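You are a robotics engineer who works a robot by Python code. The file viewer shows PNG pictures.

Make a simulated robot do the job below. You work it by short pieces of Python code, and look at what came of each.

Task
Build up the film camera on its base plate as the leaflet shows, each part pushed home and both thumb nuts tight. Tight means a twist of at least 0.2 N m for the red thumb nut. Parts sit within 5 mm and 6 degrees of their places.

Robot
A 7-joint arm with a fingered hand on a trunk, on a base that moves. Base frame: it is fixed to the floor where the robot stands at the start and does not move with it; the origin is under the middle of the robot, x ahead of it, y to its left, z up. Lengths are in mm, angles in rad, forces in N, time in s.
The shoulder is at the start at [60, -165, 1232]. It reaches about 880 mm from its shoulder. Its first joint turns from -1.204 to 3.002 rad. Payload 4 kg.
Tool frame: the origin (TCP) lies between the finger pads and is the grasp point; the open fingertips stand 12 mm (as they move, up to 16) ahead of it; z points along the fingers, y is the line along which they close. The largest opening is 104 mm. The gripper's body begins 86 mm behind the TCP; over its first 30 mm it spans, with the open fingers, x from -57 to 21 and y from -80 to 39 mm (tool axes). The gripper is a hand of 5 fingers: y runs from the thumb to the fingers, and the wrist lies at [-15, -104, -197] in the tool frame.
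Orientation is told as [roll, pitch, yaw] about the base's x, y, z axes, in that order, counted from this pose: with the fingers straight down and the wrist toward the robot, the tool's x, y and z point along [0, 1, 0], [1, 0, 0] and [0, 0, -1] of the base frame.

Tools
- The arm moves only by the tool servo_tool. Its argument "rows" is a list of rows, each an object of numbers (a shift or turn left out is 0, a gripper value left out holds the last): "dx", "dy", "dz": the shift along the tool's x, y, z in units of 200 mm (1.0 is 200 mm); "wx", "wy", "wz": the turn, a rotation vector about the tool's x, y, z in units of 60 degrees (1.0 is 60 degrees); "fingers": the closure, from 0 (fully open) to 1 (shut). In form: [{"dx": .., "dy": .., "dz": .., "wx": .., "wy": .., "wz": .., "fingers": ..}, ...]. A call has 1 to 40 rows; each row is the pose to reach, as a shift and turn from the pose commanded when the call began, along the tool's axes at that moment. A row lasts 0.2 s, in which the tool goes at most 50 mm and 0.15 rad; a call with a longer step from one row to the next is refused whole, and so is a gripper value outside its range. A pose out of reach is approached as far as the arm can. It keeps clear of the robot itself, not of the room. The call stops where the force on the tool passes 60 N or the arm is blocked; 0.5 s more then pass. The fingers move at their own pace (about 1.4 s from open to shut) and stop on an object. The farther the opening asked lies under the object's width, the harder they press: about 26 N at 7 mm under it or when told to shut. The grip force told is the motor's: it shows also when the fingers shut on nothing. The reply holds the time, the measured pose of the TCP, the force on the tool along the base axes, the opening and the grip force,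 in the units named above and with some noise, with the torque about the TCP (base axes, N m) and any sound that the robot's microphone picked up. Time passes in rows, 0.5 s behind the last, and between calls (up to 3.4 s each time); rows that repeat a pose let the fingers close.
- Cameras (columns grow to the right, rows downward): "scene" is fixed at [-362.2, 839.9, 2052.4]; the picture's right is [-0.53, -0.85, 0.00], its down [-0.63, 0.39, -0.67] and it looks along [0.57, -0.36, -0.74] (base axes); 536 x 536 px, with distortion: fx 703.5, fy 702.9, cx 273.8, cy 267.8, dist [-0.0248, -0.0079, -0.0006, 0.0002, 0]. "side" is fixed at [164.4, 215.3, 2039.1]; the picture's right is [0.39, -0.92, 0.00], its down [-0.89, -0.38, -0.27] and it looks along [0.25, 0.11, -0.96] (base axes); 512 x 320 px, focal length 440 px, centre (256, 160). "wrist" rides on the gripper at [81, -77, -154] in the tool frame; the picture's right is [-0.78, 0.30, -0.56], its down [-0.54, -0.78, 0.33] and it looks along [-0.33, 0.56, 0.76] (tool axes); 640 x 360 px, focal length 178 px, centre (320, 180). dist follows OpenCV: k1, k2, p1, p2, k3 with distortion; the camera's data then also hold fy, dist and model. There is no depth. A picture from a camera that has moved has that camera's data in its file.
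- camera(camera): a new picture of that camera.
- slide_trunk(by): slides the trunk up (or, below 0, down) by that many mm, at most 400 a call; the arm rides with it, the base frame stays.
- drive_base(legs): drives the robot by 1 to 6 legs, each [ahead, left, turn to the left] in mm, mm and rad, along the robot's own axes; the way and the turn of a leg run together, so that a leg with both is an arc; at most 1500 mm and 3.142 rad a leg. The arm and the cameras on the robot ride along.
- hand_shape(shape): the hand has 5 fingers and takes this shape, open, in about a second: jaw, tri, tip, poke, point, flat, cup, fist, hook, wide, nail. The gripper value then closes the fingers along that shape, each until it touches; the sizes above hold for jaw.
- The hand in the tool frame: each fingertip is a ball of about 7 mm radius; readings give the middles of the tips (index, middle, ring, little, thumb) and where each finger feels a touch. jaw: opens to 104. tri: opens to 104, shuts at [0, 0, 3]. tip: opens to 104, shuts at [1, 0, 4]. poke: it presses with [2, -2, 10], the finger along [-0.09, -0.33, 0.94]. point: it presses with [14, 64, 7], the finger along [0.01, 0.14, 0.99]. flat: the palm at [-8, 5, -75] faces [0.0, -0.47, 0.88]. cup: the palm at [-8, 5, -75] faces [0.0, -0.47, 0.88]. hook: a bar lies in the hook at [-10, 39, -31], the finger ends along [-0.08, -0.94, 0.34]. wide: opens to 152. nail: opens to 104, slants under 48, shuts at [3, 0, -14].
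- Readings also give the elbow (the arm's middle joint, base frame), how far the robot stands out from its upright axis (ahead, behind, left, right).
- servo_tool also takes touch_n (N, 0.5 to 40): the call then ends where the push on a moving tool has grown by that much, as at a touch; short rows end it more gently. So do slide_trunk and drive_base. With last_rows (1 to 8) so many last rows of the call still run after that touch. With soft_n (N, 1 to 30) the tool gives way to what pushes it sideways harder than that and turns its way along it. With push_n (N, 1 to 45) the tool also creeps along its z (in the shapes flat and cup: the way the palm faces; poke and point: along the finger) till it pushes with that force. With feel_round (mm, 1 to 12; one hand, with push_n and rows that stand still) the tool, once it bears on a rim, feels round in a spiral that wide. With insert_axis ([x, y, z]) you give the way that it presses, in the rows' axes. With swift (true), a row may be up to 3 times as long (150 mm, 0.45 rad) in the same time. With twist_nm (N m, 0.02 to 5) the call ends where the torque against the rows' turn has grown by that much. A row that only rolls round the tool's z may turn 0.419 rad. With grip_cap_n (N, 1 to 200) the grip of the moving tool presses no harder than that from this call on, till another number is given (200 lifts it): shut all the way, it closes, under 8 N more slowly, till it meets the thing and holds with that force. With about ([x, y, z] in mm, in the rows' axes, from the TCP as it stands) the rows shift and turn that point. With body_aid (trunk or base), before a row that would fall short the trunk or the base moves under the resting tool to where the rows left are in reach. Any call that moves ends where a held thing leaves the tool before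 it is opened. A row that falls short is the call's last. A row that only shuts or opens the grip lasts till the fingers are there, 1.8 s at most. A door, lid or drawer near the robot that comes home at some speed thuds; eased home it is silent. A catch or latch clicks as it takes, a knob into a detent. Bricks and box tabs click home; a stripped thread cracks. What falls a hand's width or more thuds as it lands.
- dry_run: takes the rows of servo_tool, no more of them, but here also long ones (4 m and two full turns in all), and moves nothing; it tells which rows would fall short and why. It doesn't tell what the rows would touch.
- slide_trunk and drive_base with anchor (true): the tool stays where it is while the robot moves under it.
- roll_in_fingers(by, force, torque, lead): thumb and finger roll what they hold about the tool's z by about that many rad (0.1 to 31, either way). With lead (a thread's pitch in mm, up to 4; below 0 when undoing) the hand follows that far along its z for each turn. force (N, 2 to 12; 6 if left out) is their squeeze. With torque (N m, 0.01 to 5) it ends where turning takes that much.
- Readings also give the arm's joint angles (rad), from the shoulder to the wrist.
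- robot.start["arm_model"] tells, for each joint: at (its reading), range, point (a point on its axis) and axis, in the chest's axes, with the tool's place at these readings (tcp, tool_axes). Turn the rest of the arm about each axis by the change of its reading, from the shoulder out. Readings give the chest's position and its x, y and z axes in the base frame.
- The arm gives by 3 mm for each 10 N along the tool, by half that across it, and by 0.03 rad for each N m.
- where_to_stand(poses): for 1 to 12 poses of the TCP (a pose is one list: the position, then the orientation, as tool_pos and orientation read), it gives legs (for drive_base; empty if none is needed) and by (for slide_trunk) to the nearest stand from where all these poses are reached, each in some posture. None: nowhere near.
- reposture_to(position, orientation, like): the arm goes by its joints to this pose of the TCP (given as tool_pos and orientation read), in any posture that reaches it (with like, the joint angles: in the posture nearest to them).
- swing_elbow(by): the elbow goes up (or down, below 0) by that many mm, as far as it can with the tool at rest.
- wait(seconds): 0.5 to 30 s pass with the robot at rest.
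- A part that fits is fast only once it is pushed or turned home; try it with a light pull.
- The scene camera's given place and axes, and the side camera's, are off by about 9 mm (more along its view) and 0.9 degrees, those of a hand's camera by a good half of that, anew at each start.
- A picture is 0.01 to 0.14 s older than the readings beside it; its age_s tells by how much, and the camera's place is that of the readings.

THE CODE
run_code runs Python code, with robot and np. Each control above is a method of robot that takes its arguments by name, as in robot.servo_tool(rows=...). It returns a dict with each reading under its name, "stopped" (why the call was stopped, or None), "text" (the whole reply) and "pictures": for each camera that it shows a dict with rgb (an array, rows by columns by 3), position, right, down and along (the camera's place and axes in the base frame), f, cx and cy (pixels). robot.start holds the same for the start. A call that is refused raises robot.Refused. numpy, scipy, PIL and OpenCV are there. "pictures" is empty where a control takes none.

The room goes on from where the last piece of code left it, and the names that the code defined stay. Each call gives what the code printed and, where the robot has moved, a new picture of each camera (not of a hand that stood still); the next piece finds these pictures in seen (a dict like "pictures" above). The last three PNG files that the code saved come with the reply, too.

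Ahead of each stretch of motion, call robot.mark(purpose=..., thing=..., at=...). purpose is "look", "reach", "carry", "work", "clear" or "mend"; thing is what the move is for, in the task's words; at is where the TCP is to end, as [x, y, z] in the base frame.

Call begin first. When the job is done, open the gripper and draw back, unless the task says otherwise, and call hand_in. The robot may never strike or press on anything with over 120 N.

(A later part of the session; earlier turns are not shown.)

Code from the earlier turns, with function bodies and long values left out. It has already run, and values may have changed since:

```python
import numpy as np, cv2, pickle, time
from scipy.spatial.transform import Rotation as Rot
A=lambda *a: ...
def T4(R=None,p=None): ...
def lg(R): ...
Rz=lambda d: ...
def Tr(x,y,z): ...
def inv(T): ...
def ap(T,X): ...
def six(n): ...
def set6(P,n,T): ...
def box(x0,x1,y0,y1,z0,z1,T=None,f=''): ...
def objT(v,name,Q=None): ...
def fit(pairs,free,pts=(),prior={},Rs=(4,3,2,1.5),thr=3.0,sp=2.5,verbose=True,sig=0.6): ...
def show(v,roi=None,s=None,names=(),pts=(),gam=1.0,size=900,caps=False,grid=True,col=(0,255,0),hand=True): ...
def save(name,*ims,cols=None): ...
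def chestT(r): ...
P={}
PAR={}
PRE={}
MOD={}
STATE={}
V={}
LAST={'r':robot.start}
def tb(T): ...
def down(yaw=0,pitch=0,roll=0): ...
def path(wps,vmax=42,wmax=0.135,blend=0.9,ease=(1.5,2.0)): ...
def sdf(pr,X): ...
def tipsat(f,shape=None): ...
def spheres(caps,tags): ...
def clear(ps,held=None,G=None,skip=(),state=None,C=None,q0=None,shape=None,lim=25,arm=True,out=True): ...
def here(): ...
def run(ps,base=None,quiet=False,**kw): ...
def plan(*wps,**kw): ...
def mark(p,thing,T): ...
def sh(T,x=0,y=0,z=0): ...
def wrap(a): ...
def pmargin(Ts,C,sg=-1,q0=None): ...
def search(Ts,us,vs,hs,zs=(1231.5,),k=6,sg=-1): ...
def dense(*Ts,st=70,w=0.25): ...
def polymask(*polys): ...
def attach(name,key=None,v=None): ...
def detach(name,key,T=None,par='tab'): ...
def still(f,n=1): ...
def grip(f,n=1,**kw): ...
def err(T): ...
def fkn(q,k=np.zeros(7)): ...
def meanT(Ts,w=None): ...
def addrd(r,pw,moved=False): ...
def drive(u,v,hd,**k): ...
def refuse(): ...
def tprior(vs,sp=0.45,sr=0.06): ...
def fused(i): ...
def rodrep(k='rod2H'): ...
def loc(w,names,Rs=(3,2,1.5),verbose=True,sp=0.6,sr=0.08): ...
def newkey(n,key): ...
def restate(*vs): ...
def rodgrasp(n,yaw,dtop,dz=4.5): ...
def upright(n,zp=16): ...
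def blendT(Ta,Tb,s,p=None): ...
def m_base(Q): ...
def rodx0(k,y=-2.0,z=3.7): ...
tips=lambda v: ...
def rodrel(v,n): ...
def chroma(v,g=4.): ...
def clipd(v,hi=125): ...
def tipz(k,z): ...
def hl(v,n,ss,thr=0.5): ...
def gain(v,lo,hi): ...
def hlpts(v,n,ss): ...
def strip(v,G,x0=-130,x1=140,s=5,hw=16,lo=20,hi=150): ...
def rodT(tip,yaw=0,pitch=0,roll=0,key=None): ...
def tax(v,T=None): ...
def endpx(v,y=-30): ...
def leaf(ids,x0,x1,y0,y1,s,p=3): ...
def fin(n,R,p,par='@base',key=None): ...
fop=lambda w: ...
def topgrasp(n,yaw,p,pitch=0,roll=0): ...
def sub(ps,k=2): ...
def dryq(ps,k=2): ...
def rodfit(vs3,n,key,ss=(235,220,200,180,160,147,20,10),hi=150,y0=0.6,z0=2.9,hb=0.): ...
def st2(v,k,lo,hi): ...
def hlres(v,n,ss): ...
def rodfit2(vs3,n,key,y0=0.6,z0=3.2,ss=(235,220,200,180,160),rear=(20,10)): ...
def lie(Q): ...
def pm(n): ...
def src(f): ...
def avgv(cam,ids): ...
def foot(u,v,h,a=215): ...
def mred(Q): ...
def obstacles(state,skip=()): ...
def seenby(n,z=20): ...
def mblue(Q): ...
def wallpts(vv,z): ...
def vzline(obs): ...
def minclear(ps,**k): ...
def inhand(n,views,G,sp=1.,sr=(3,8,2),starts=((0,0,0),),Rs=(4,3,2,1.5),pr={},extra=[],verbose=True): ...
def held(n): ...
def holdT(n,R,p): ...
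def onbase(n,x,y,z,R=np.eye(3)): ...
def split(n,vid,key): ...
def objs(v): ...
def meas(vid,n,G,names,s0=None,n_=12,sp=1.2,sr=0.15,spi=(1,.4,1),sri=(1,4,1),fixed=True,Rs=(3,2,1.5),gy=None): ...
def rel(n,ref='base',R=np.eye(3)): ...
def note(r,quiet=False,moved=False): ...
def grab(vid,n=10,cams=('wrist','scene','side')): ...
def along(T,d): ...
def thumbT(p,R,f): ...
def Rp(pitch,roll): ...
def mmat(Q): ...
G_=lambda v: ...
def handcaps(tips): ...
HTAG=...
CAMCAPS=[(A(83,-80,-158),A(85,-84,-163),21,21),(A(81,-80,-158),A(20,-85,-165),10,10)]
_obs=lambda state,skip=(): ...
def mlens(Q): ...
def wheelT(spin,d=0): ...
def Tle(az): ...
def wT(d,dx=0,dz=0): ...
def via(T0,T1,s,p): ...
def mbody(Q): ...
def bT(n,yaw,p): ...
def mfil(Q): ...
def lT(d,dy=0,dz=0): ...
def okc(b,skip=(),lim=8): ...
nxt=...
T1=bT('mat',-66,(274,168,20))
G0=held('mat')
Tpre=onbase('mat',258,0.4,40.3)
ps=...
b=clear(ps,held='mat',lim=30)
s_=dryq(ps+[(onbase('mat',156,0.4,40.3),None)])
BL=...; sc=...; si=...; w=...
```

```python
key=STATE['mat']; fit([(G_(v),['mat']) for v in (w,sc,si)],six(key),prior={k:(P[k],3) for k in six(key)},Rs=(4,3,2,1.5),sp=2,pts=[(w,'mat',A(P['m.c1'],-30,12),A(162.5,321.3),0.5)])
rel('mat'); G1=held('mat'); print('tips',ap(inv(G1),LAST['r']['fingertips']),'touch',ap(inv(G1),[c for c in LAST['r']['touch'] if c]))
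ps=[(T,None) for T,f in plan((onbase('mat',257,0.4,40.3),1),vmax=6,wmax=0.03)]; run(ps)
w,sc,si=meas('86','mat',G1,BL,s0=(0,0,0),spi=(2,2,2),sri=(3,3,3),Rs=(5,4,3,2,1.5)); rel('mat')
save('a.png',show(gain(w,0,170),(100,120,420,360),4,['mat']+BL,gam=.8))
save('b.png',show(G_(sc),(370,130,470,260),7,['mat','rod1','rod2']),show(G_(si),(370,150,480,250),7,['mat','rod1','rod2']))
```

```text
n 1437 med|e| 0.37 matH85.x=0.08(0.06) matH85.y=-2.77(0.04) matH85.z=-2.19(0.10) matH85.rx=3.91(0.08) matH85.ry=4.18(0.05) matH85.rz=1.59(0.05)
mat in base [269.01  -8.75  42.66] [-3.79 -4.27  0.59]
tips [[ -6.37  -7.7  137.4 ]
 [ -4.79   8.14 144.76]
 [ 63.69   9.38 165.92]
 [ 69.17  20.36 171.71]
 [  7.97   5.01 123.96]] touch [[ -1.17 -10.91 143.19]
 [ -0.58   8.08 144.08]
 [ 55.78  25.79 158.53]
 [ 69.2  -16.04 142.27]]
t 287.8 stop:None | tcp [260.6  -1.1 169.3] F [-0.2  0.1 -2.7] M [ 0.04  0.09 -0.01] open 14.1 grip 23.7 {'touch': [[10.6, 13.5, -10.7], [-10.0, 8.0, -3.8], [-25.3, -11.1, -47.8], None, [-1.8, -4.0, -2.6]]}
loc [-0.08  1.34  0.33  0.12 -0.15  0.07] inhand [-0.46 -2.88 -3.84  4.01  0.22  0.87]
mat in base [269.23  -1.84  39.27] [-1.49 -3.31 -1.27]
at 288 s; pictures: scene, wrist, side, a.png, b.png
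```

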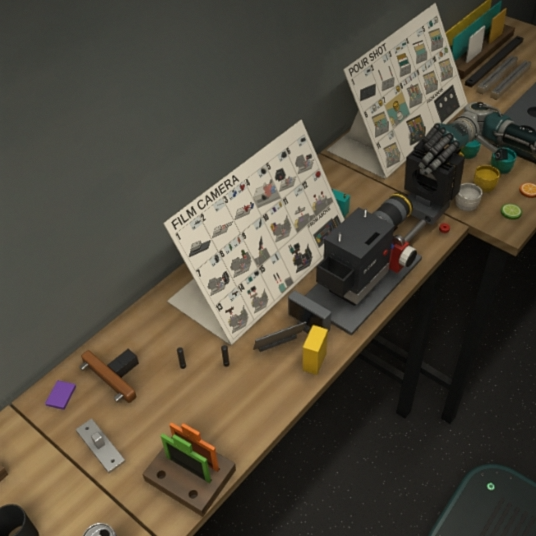

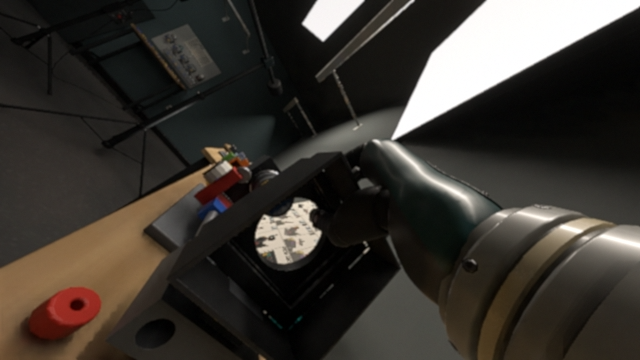

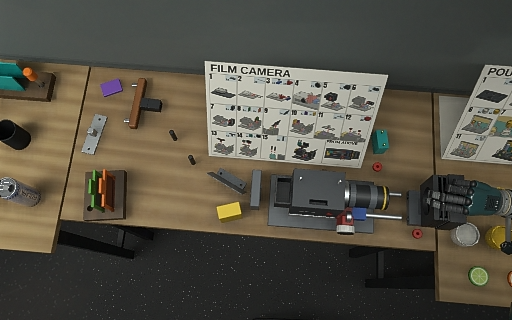

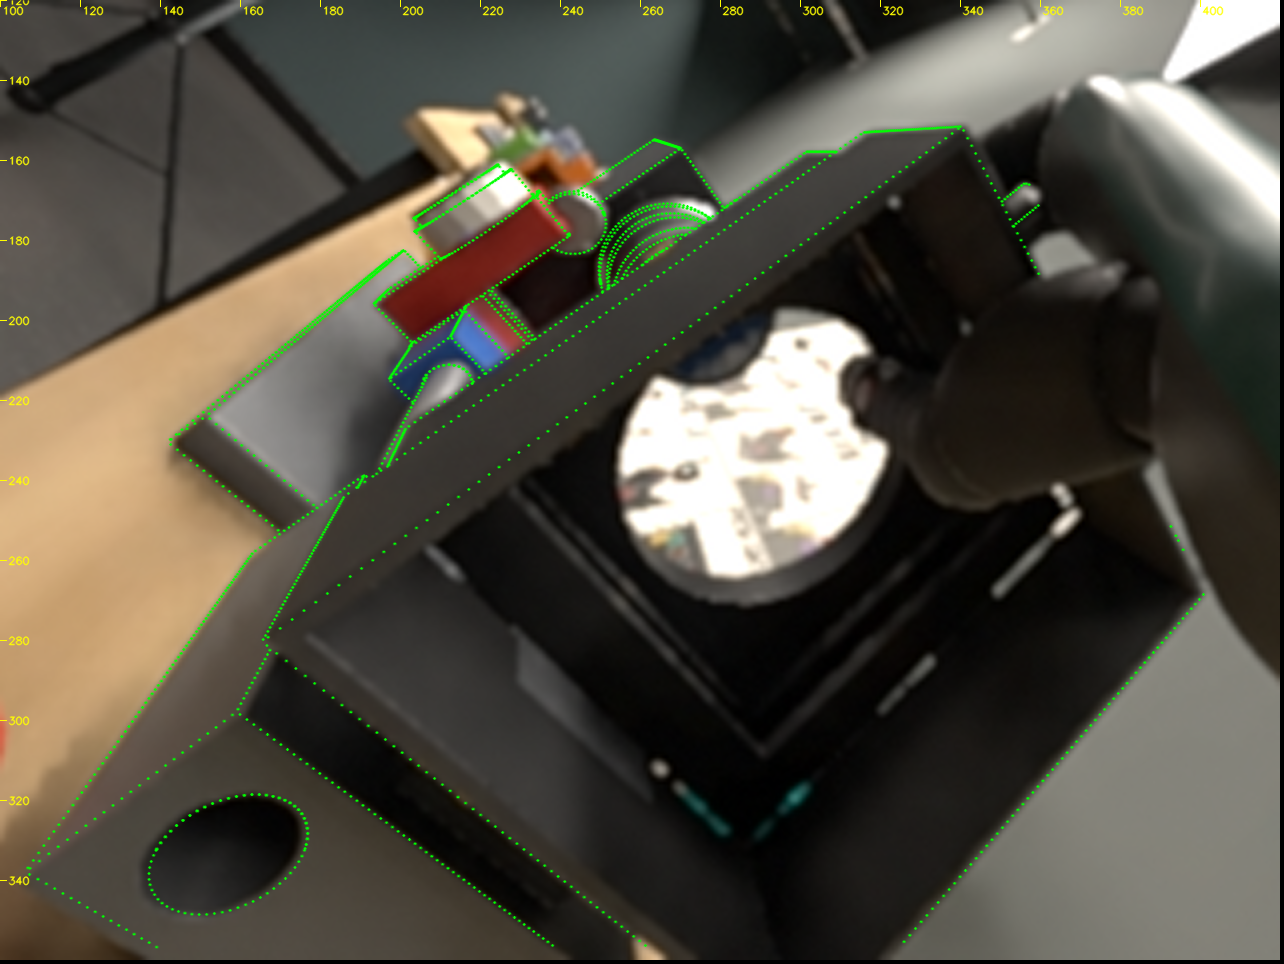

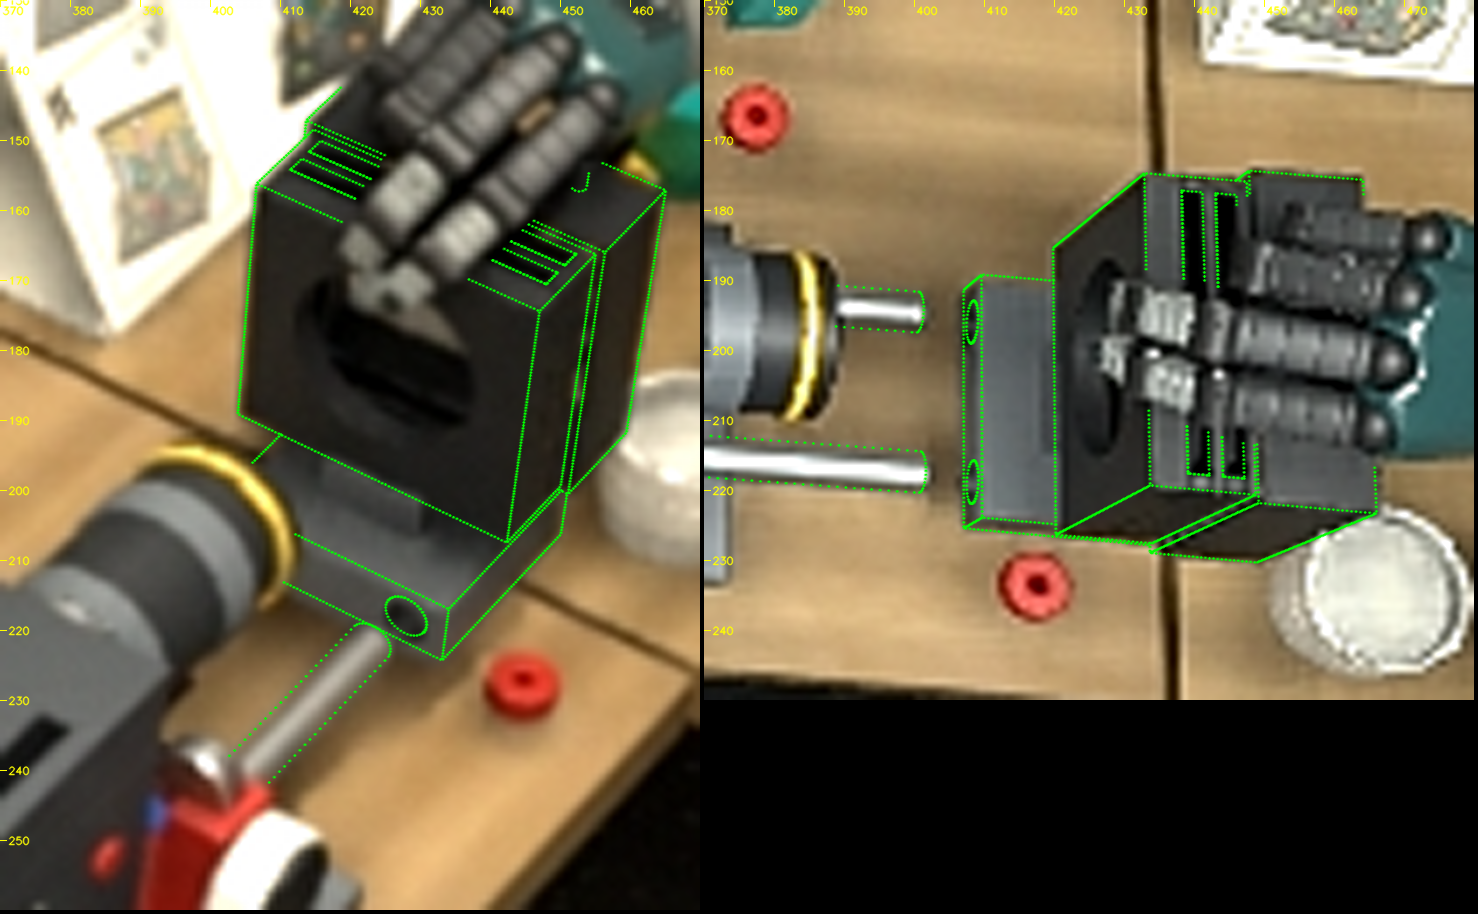

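```python
G1=held('mat'); print('tips',ap(inv(G1),LAST['r']['fingertips']),'touch',ap(inv(G1),[c for c in LAST['r']['touch'] if c]))
ps=[(T,None) for T,f in plan((onbase('mat',256,0.4,40.3),1),vmax=6,wmax=0.03)]; run(ps)
w,sc,si=meas('87','mat',G1,BL,s0=(0,0,0),spi=(2,2,2),sri=(3,3,3),Rs=(5,4,3,2,1.5)); rel('mat')
save('a.png',show(gain(w,0,170),(80,120,420,360),4,['mat']+BL,gam=.8))
save('b.png',show(G_(sc),(370,130,470,260),7,['mat','rod1','rod2']),show(G_(si),(370,150,480,250),7,['mat','rod1','rod2']))
```

```text
tips [[ -7.3   -8.53 135.55]
 [ -5.38   7.83 141.77]
 [ 60.81  10.13 162.98]
 [ 66.33  21.14 168.67]
 [  1.29   4.56 123.39]] touch [[  0.44 -13.85 142.75]
 [ -1.29   8.49 143.15]
 [ 47.76  17.39 150.14]
 [  2.36   4.78 129.53]]
t 289.0 stop:None | tcp [254.3  -3.  172.8] F [-0.3  0.2 -2.1] M [-0.01  0.07  0.  ] open 12.9 grip 24.3 {'touch': [[10.8, 15.2, -9.9], [-8.6, 6.4, -3.7], [-25.7, -11.2, -48.5], None, [-2.0, -4.3, -3.1]]}
loc [-0.41  1.16  0.39  0.23 -0.26  0.13] inhand [ 0.15  0.18 -0.03 -0.08  0.2   0.01]
mat in base [256.    -0.97  41.69] [-0.04 -0.25  0.36]
at 289 s; pictures: scene, wrist, side, a.png, b.png
```

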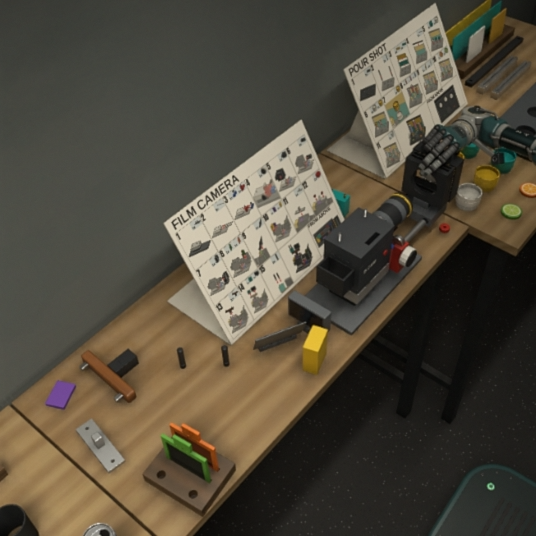

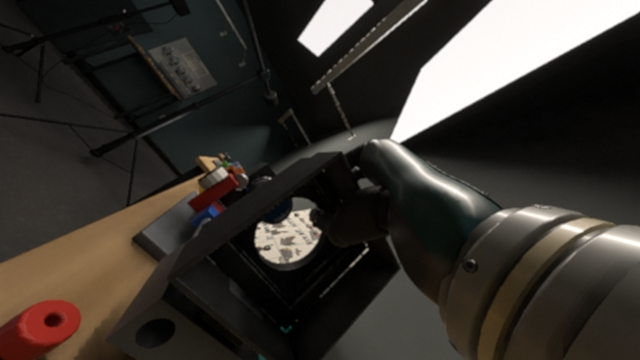

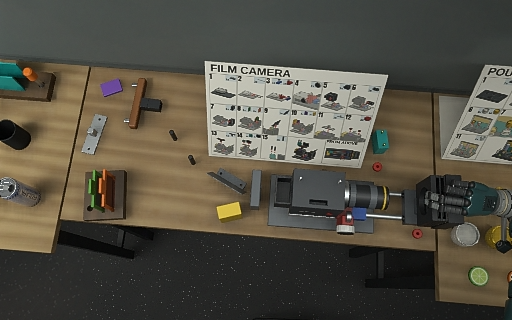

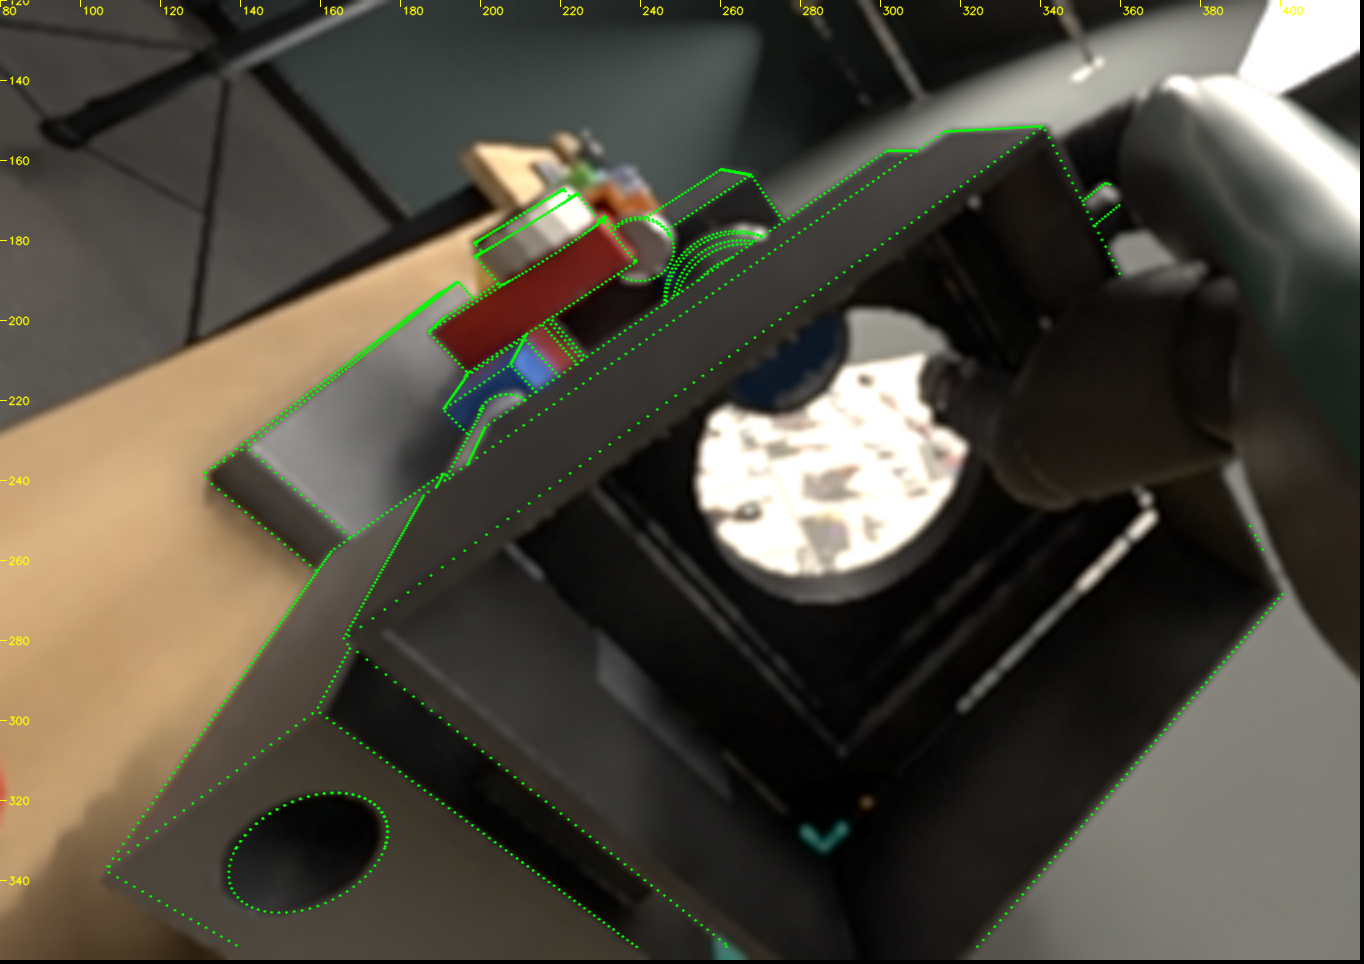

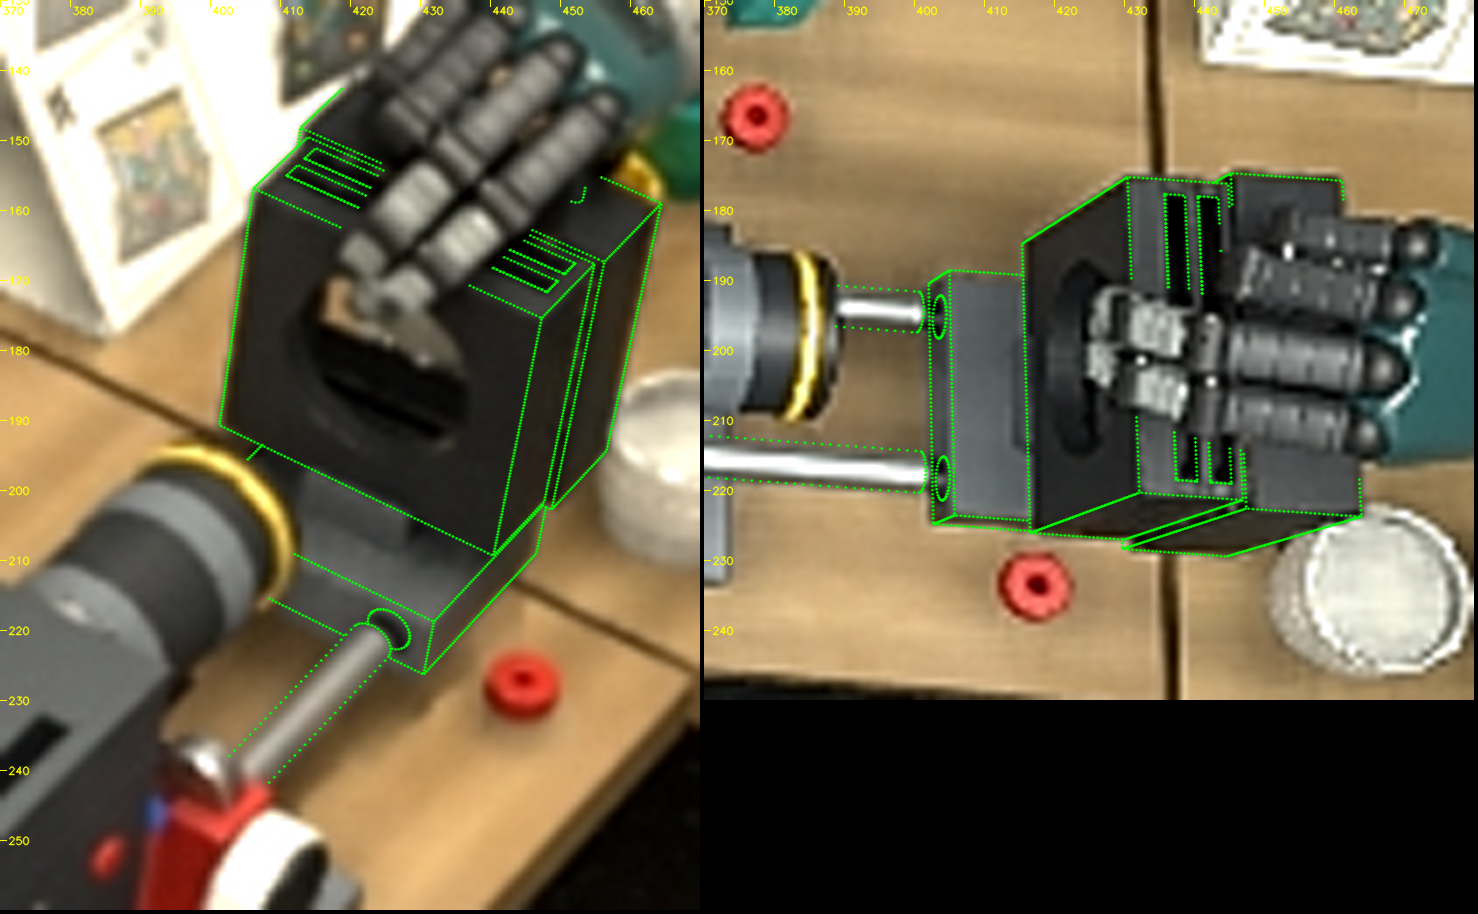

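```python
ps=[(onbase('mat',x,0.6,40.2),None) for x in (253.5,251.5,250,248.5,247,245.5,244,242,239,235)]
r=run(ps,touch_n=3); rel('mat');
```

```text
t 290.6 stop:stopped in row 6: the force on the tool changed by as much as was asked; the commanded pose now lies on the row's line, as far along as the tool got | tcp [248.4  -0.2 171. ] F [ 1.9  0.1 -1.9] M [-0.03 -0.13  0.03] open 12.0 grip 24.3 {'touch': [[11.5, 14.7, -10.0], [-8.7, 6.6, -3.4], [-23.8, -11.0, -48.0], None, [-2.1, -3.5, -2.8]], 'stopped in row 6': "the force on the tool changed by as much as was asked; the commanded pose now lies on the row's line, as far along as the tool got"}
mat in base [250.33   1.32  39.95] [-0.07 -0.41 -0.22]
at 291 s; pictures: scene, wrist, side
```

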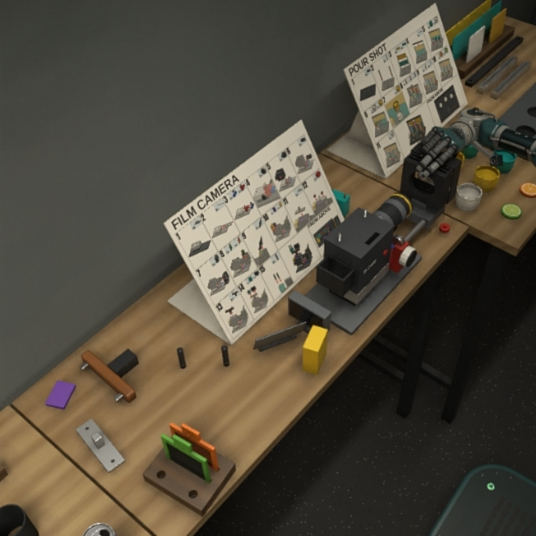

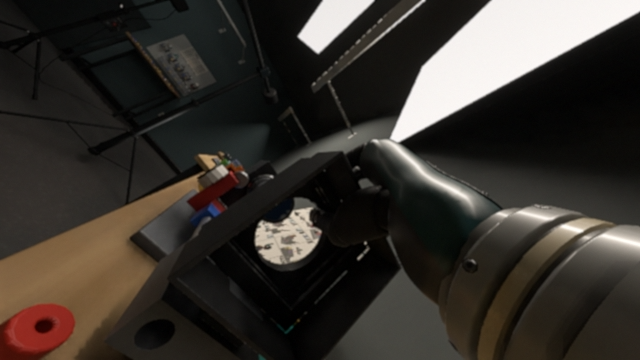

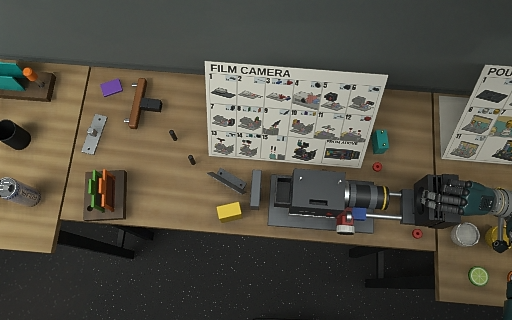

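```python
w,sc,si=meas('88','mat',G1,BL,spi=(1,1,1),sri=(1,1,1)); rel('mat')
vs=[G_(V[c+i]) for i in('86','87','88') for c in('sc','si')]
fit([(v,['mat']) for v in vs+[G_(V['wr87']),G_(V['wr88']),G_(V['wr60']),G_(V['wr84'])]],['m.c0','m.c1','m.cb','m.ch','r.hz'],Rs=(2,1.5,1),sp=1.5)
fr=[r+'F.'+a for r in('rod1','rod2') for a in('x','ry','rz')]
vr=[V[c+i] for i in('85','86','84') for c in('sc','si')]+[V['wr80'],V['wr83'],V['wr79']]
fit([(v,['rod1','rod2']) for v in vr],fr,prior={k:(P[k],1.0 if k[-2:]=='.x' else 0.5) for k in fr},Rs=(2,1.5,1.2),sp=2)
for r in('rod1','rod2'): print(r,(inv(objT(STATE,'base'))@objT(STATE,r))[:3,3])
save('a.png',show(G_(sc),(400,200,450,240),14,['mat','rod1','rod2']),show(G_(sc),(400,200,450,240),14))
save('b.png',show(G_(si),(385,180,425,232),13,['mat','rod1','rod2']),show(G_(si),(385,180,425,232),13),show(G_(V['sc86']),(405,200,445,235),13,['mat','rod2']))
```

```text
loc [ 0.39  0.73  0.58  0.23 -0.17  0.2 ] inhand [ 0.05 -0.07 -0.19  0.43  0.36  0.08]
mat in base [251.68   0.24  39.15] [-0.35 -0.9  -0.25]
n 5781 med|e| 0.26 m.c0=-22.02(0.14) m.c1=53.77(0.19) m.cb=44.90(0.03) m.ch=24.23(0.13) r.hz=11.38(0.19)
n 428 med|e| 0.21 rod1F.x=60.08(0.28) rod1F.ry=0.78(0.25) rod1F.rz=0.30(0.04) rod2F.x=59.36(0.50) rod2F.ry=0.41(0.27) rod2F.rz=0.24(0.07)
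rod1 [228.36  30.89  50.32]
rod2 [227.65 -29.3   51.41]
at 291 s; pictures: a.png, b.png
```

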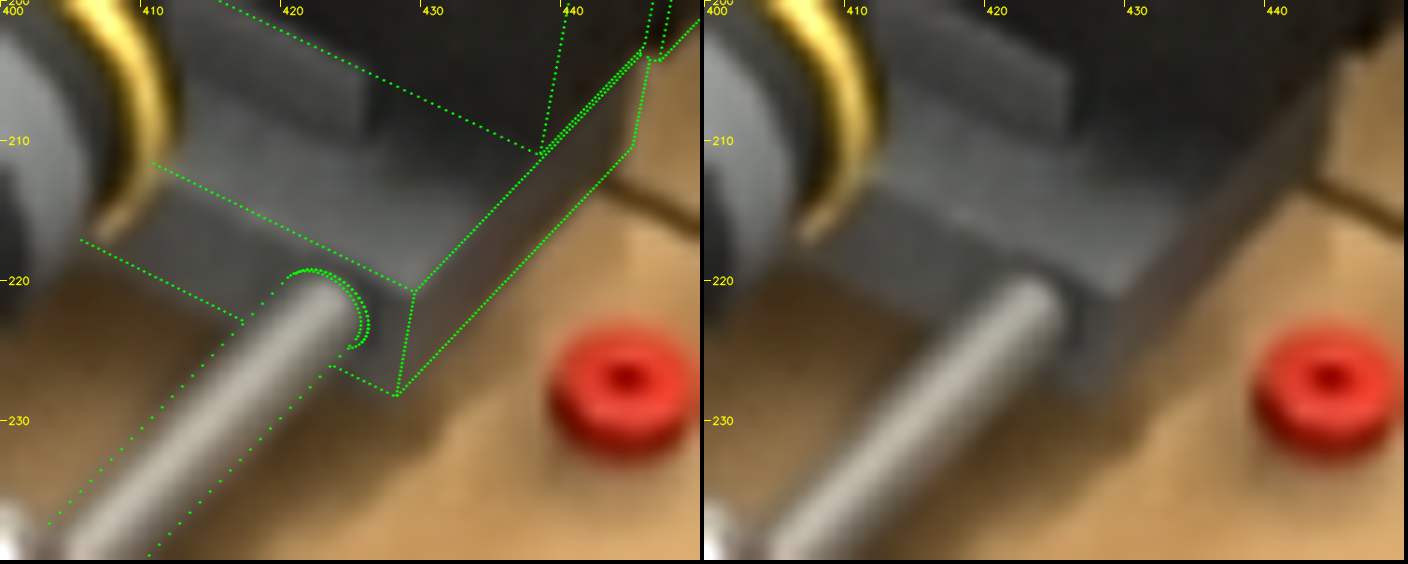

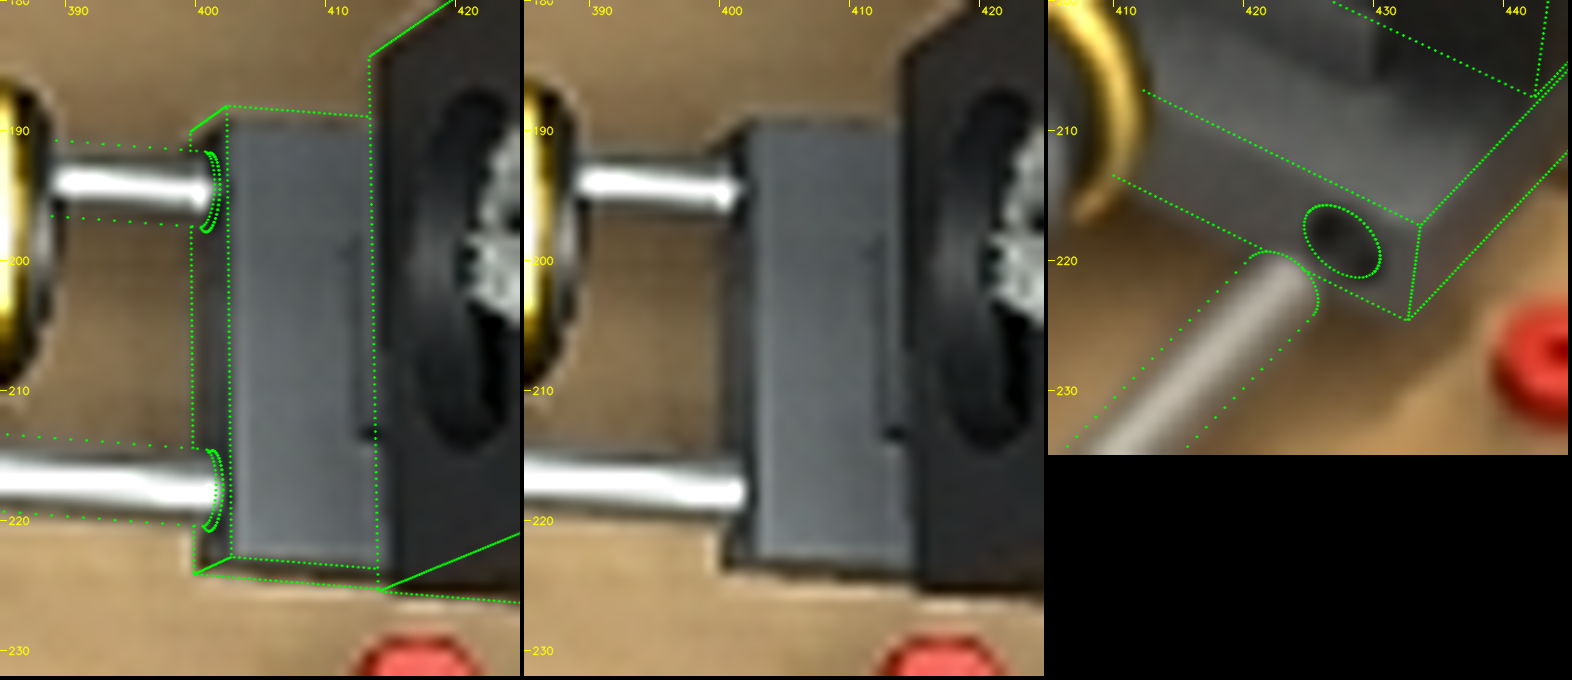

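```python
T0=here()
def dB(T,x=0,y=0,z=0): T=T.copy(); T[:3,3]+=objT(STATE,'base')[:3,:3]@A(x,y,z); return T
r=run([(dB(T0,-0.3*s,0.8*s,1.4*s),None) for s in (.2,.4,.6,.8,1,1,1)]); rel('mat');
```

```text
t 292.8 stop:None | tcp [247.3  -0.8 171.7] F [ 0.2 -0.4 -3.6] M [0.02 0.07 0.01] open 12.7 grip 23.8 {'mean force': [0.3, -0.93, -2.6], 'touch': [[8.7, 15.4, -9.8], [-9.9, 6.6, -4.1], [-23.8, -11.0, -48.2], None, [-3.1, -4.1, -3.2]]}
mat in base [249.66   0.65  40.58] [-0.17 -0.48 -0.22]
at 293 s; pictures: scene, wrist, side
```

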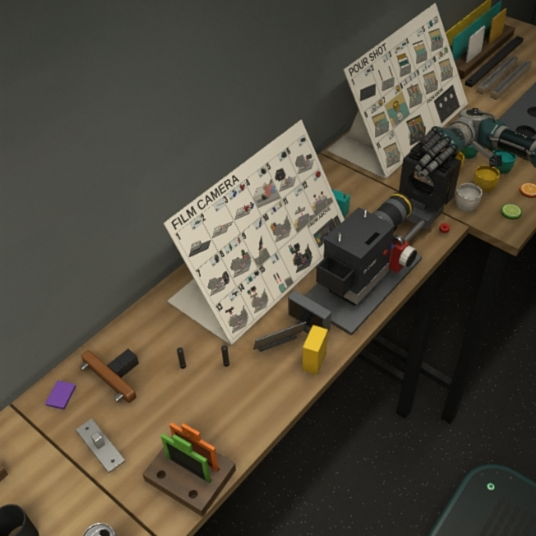

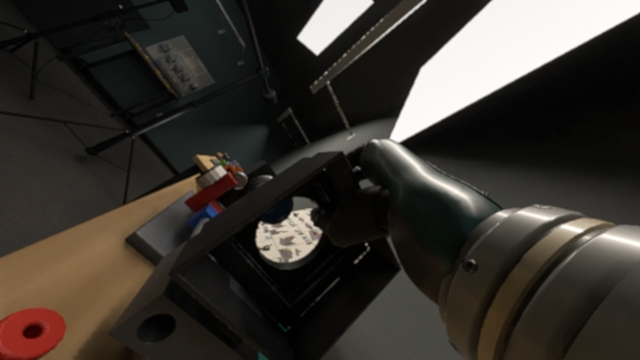

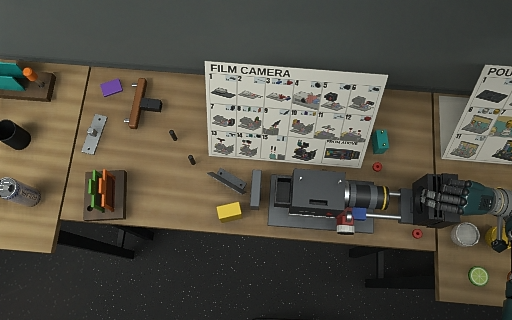

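```python
T0=here(); mark('work','matte box',dB(T0,157-249.7))
ps=[(T,None) for T,f in path([(T0,1),(dB(T0,-12,0,0),1,4),(dB(T0,177-249.7,-0.3,0.2),1)],vmax=9)]
r=run(ps,touch_n=4.5); rel('mat')
w,sc,si=meas('89','mat',G1,BL,spi=(1,1,1),sri=(1,1,1)); rel('mat')
save('b.png',show(G_(sc),(350,150,450,270),7,['mat','rod1','rod2','lens']),show(G_(si),(340,150,450,250),7,['mat','rod1','rod2','lens']))
```

```text
t 297.1 stop:None | tcp [175.5  -1.  171.9] F [ 0.3  0.1 -2.4] M [ 0.04  0.07 -0.03] open 12.0 grip 24.2 {'touch': [[10.6, 16.3, -10.9], [-10.5, 7.7, -4.1], [-23.8, -10.8, -48.8], None, [-1.3, -3.5, -2.5]]}
mat in base [177.63   0.23  40.7 ] [-0.15 -0.34 -0.24]
loc [-0.15  0.38  1.11  0.16 -0.13  0.13] inhand [-0.62  0.9  -0.36 -0.47  0.12  0.64]
mat in base [174.65   0.64  41.53] [-0.41  0.72 -0.26]
at 297 s; pictures: scene, wrist, side, b.png
```

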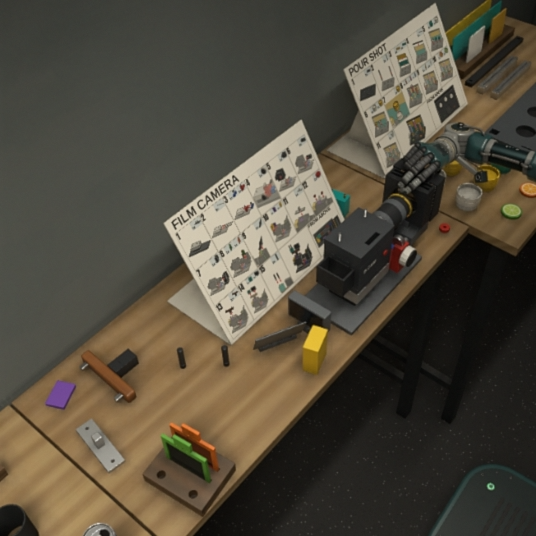

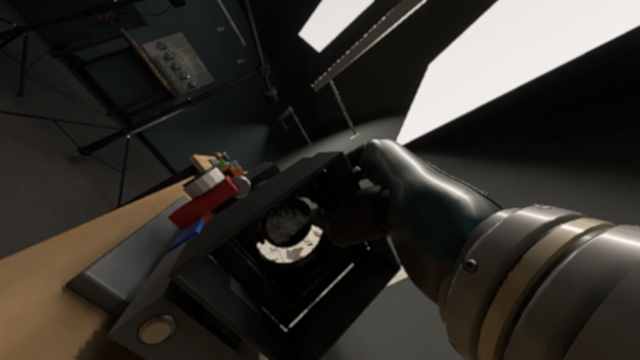

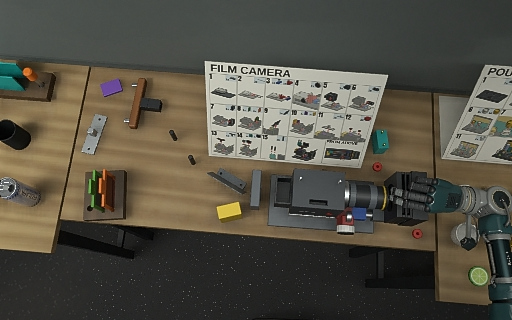

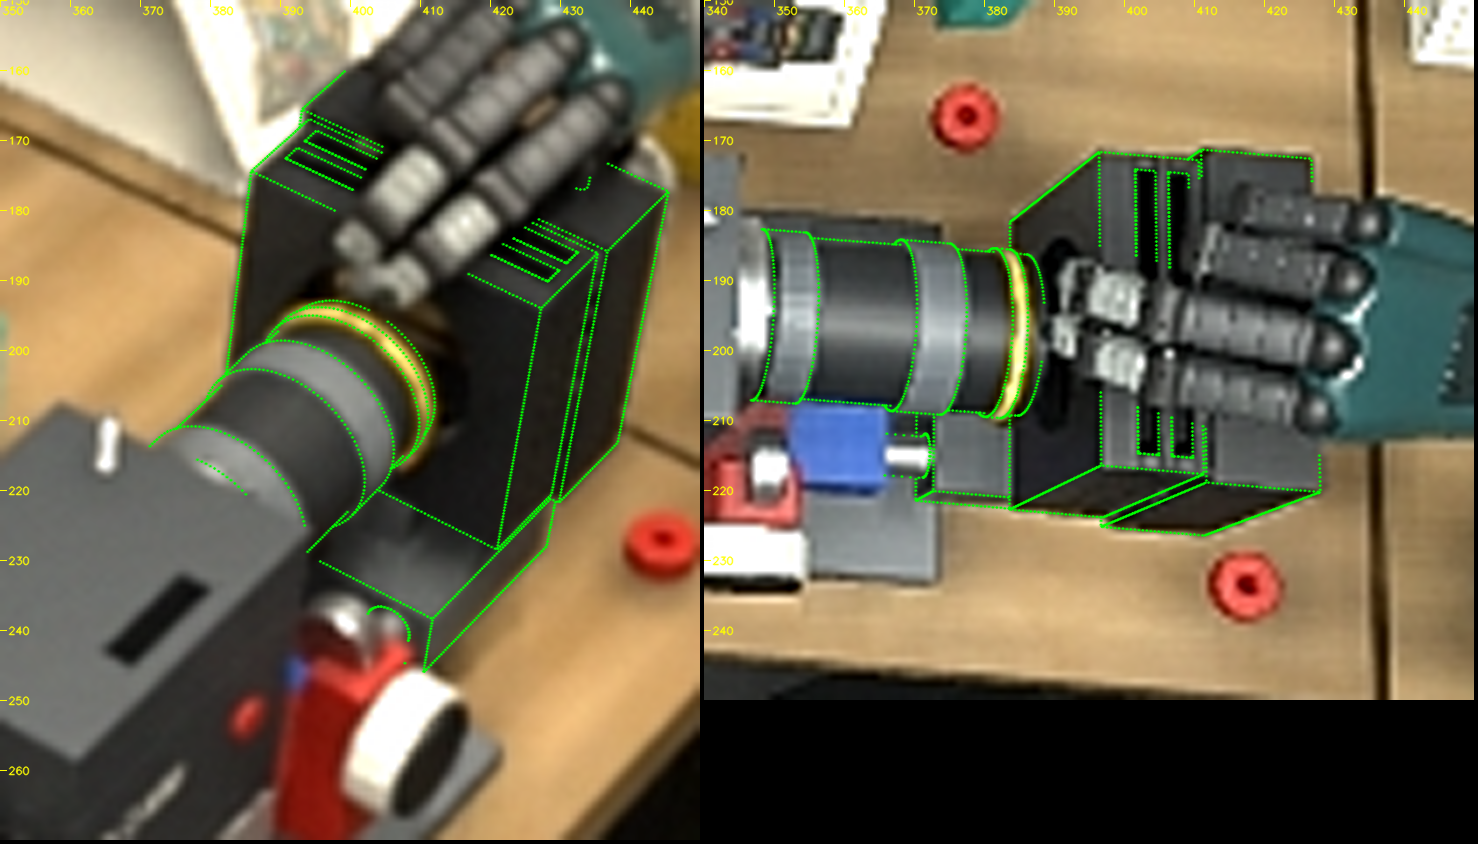

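```python
fin('mat',np.eye(3),(175.3,0.6,40.3),key='mat1'); P['r.hz']=11.8
_mmat=mmat
def mmatC(Q):
    g=lambda k:Q['m.'+k]; xs,L,hy,h0,h1=g('xs'),g('L'),g('hy'),g('h0'),g('h1')
    return [box(xs,L,-hy,hy,h0,h0+3),box(xs,L,-hy,hy,h1-3,h1),box(xs,L,-hy,-hy+3,h0,h1),box(xs,L,hy-3,hy,h0,h1),box(0,xs,-52,52,42,51),box(0,xs,-52,52,136,144),box(0,xs,-52,-46,42,144),box(0,xs,46,52,42,144),box(0,12,-52,52,42,64),box(0,12,-52,52,130,144),box(0,12,-52,-28,42,144),box(0,12,28,52,42,144),box(g('c0'),g('c1'),-45,45,0,24.2),box(0,45,-20,20,24,42)]+mmat(Q)[3:5]
def hollow(fn,*a,**k):
    MOD['mat']=mmatC
    try: return fn(*a,**k)
    finally: MOD['mat']=mmat
def thumbT(p,R,f): return objT(STATE,'base')@T4(R,p)@Tr(*-tipsat(f)[4])
print(Rot.from_matrix(tb(here())[:3,:3]@down(90).T).as_euler('xyz',degrees=True))
res=[]
for yaw in (0,20,40,60,90):
  for pit in ((0,20,35,45,55) if yaw>30 else (0,15,30)):
    for rol in (0,17,35,55,65):
      for f in (0,0.2,0.4,0.6):
        T=thumbT((175.3+53.8+12,0,52),down(yaw,pit,rol),f); b=hollow(clear,[(T,f)],arm=False,lim=40,out=False); m={k:(round(v[0]),str(v[1])) for k,v in b.items() if v[0]<14}
        res.append((min([v[0] for k,v in b.items()]),yaw,pit,rol,f,m))
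for r in sorted(res,key=lambda r:-round(r[0],1))[:25]: print(r)
```

```text
[44.08 57.15 33.  ]
(np.float64(4.531408735125353), 0, 0, 55, 0, {'mat': (5, 'thumb'), 'cups': (10, 'palm')})
(np.float64(4.531408735125353), 0, 0, 55, 0.2, {'mat': (5, 'thumb'), 'cups': (10, 'palm')})
(np.float64(4.531408735125375), 0, 0, 55, 0.4, {'mat': (5, 'thumb'), 'cups': (10, 'palm')})
(np.float64(4.531408735125353), 0, 15, 35, 0.4, {'mat': (5, 'thumb')})
(np.float64(4.531408735125375), 0, 15, 55, 0, {'mat': (5, 'thumb')})
(np.float64(4.531408735125353), 0, 15, 55, 0.2, {'mat': (5, 'thumb')})
(np.float64(4.531408735125353), 0, 15, 55, 0.4, {'mat': (5, 'thumb'), 'cups': (14, 'palm')})
(np.float64(4.531408735125375), 0, 30, 35, 0, {'mat': (5, 'thumb')})
(np.float64(4.531408735125353), 0, 30, 35, 0.2, {'mat': (5, 'thumb')})
(np.float64(4.531408735125353), 0, 30, 55, 0, {'mat': (5, 'thumb')})
(np.float64(4.531408735125353), 0, 30, 55, 0.2, {'mat': (5, 'thumb'), 'cups': (9, 'wjoint')})
(np.float64(4.531408735125353), 20, 0, 35, 0.4, {'mat': (5, 'thumb')})
(np.float64(4.531408735125353), 20, 0, 55, 0, {'mat': (5, 'thumb')})
(np.float64(4.531408735125375), 20, 0, 55, 0.2, {'mat': (5, 'thumb')})
(np.float64(4.531408735125353), 20, 0, 55, 0.4, {'mat': (5, 'thumb')})
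(np.float64(4.531408735125353), 20, 15, 35, 0, {'mat': (5, 'thumb')})
(np.float64(4.531408735125353), 20, 15, 55, 0, {'mat': (5, 'thumb')})
(np.float64(4.531408735125353), 20, 15, 55, 0.2, {'mat': (5, 'thumb')})
(np.float64(4.531408735125353), 20, 30, 55, 0, {'mat': (5, 'thumb')})
(np.float64(4.531408735125353), 20, 30, 55, 0.2, {'mat': (5, 'thumb'), 'cups': (9, 'wjoint')})
(np.float64(4.531408735125353), 40, 0, 55, 0, {'mat': (5, 'thumb')})
(np.float64(4.531408735125375), 40, 0, 55, 0.2, {'mat': (5, 'thumb')})
(np.float64(4.531408735125375), 40, 0, 65, 0, {'mat': (5, 'thumb'), 'cups': (9, 'wrist')})
(np.float64(4.531408735125353), 40, 0, 65, 0.2, {'mat': (5, 'thumb'), 'cups': (8, 'wrist')})
(np.float64(4.531408735125375), 40, 20, 55, 0, {'mat': (5, 'thumb')})
at 297 s; pictures: none, as the robot has not moved
```

```python
def clr2(T,f,excl=None,state=None):
    X,R,Gs=spheres(handcaps(tipsat(f))+CAMCAPS,HTAG); m=np.ones(len(X),bool)
    if excl is not None: m=np.linalg.norm(X-tipsat(f)[excl],axis=1)>9
    X=ap(T,X[m]); R=R[m]; Gs=Gs[m]; best=(99,)
    for n,pr in clr2.ob:
        d=sdf(pr,X)-R; j=d.argmin()
        if d[j]<best[0]: best=(round(d[j],1),n,str(Gs[j]))
    return best
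clr2.ob=hollow(obstacles,STATE); res=[]; C=chestT(LAST['r'])
for yaw in (0,20,40,55,70,90):
  for pit in (0,15,30,40,50):
    for rol in (0,15,30,45,55):
      for f in (0,0.2,0.4):
        T=thumbT((175.3+53.8+7,0,52),down(yaw,pit,rol),f); b=clr2(T,f,4)
        if b[0]>4: res.append((round(np.degrees(np.linalg.norm(lg(inv(here())@T)))),yaw,pit,rol,f,b))
for r in sorted(res)[:22]: print(r)
```

```text
(73, 20, 30, 55, 0, (np.float64(6.6), 'mat', 'thumb'))
(74, 0, 40, 45, 0, (np.float64(4.3), 'mat', 'idx'))
(81, 0, 30, 55, 0, (np.float64(6.2), 'mat', 'thumb'))
(81, 0, 30, 55, 0.2, (np.float64(6.6), 'mat', 'thumb'))
(82, 0, 30, 45, 0, (np.float64(5.2), 'mat', 'thumb'))
(82, 0, 30, 45, 0.2, (np.float64(5.5), 'mat', 'thumb'))
(83, 40, 15, 55, 0, (np.float64(5.2), 'mat', 'thumb'))
(83, 40, 15, 55, 0.2, (np.float64(5.8), 'mat', 'idx'))
(85, 20, 15, 45, 0, (np.float64(5.0), 'mat', 'thumb'))
(85, 20, 15, 45, 0.2, (np.float64(6.0), 'mat', 'thumb'))
(87, 20, 15, 55, 0, (np.float64(6.1), 'mat', 'thumb'))
(87, 20, 15, 55, 0.2, (np.float64(6.9), 'mat', 'thumb'))
(94, 0, 15, 45, 0, (np.float64(4.8), 'mat', 'thumb'))
(94, 0, 15, 45, 0.2, (np.float64(5.2), 'mat', 'thumb'))
(94, 0, 15, 45, 0.4, (np.float64(5.3), 'mat', 'thumb'))
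(94, 0, 15, 55, 0, (np.float64(6.2), 'mat', 'thumb'))
(94, 0, 15, 55, 0.2, (np.float64(6.6), 'mat', 'thumb'))
(94, 0, 15, 55, 0.4, (np.float64(6.4), 'mat', 'thumb'))
(96, 40, 0, 55, 0, (np.float64(4.3), 'mat', 'thumb'))
(96, 40, 0, 55, 0.2, (np.float64(5.3), 'mat', 'thumb'))
(99, 20, 0, 45, 0.2, (np.float64(4.1), 'mat', 'thumb'))
(99, 20, 0, 45, 0.4, (np.float64(4.9), 'mat', 'thumb'))
at 297 s; pictures: none, as the robot has not moved
```

```python
T0=here(); fo=0.15; Rq=down(30,18,52)
Wp=thumbT((175.3+53.8+7+10,0,52),Rq,fo); We=thumbT((157.8+53.8+7-13,0,52),Rq,fo)
W1=dB(T0,3,0,5); W2=dB(T0,92,3,2); W3=blendT(T0,Wp,0.8); W3[:3,3]=dB(Wp,42,0,32)[:3,3]
ps=[(dB(T0,0,0,1),0.75),(W1,0.6)]+path([(W1,0.6),(dB(T0,30,0,7),0.55,14),(W2,0.5,28),(W3,fo),(Wp,fo,16)],ease=(1,2))
for i,p in enumerate(ps): print(i,clr2(*p),end='; ')
print(); hollow(clear,ps[2:]); print(dryq(ps+[(We,fo)]))
st=dict(STATE); set6(P,'matF',Tr(157.8,0.6,40.3)); PAR['matF']='@base'; st['mat']='matF'; hollow(clear,[(thumbT((157.8+53.8+7,0,52),Rq,fo),fo)],state=st,arm=False)
```

```text
0 (np.float64(-3.6), 'mat', 'thumb'); 1 (np.float64(-2.0), 'mat', 'thumb'); 2 (np.float64(-5.9), 'mat', 'lit'); 3 (np.float64(2.8), 'mat', 'lit'); 4 (np.float64(5.7), 'mat', 'idx'); 5 (np.float64(2.9), 'mat', 'idx'); 6 (np.float64(0.3), 'mat', 'idx'); 7 (np.float64(-4.0), 'mat', 'idx'); 8 (np.float64(-8.5), 'mat', 'idx'); 9 (np.float64(-5.9), 'mat', 'mid'); 10 (np.float64(-2.1), 'mat', 'idx'); 11 (np.float64(-6.2), 'mat', 'mid'); 12 (np.float64(-3.0), 'mat', 'mid'); 13 (np.float64(-9.4), 'mat', 'idx'); 14 (np.float64(-0.4), 'mat', 'idx'); 15 (np.float64(6.2), 'mat', 'idx'); 16 (np.float64(10.0), 'mat', 'idx'); 17 (np.float64(12.8), 'mat', 'idx'); 18 (np.float64(12.7), 'mat', 'thumb'); 19 (np.float64(9.5), 'mat', 'thumb'); 
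clear(18): mat -9(idx@11), rod2 21(thumb@17), rod1 22(thumb@17), lens 24(thumb@0), cups 24(palm@17) | ik err 0.002, margins [1.74 1.21 1.65 0.81 2.26 0.29 0.74], qend [ 0.77  0.85 -0.91  0.92 -0.6   1.18  2.26]
OK
clear(1): mat -0(thumb@0), rod1 14(thumb@0), rod2 14(thumb@0)
at 297 s; pictures: scene, wrist, side
```

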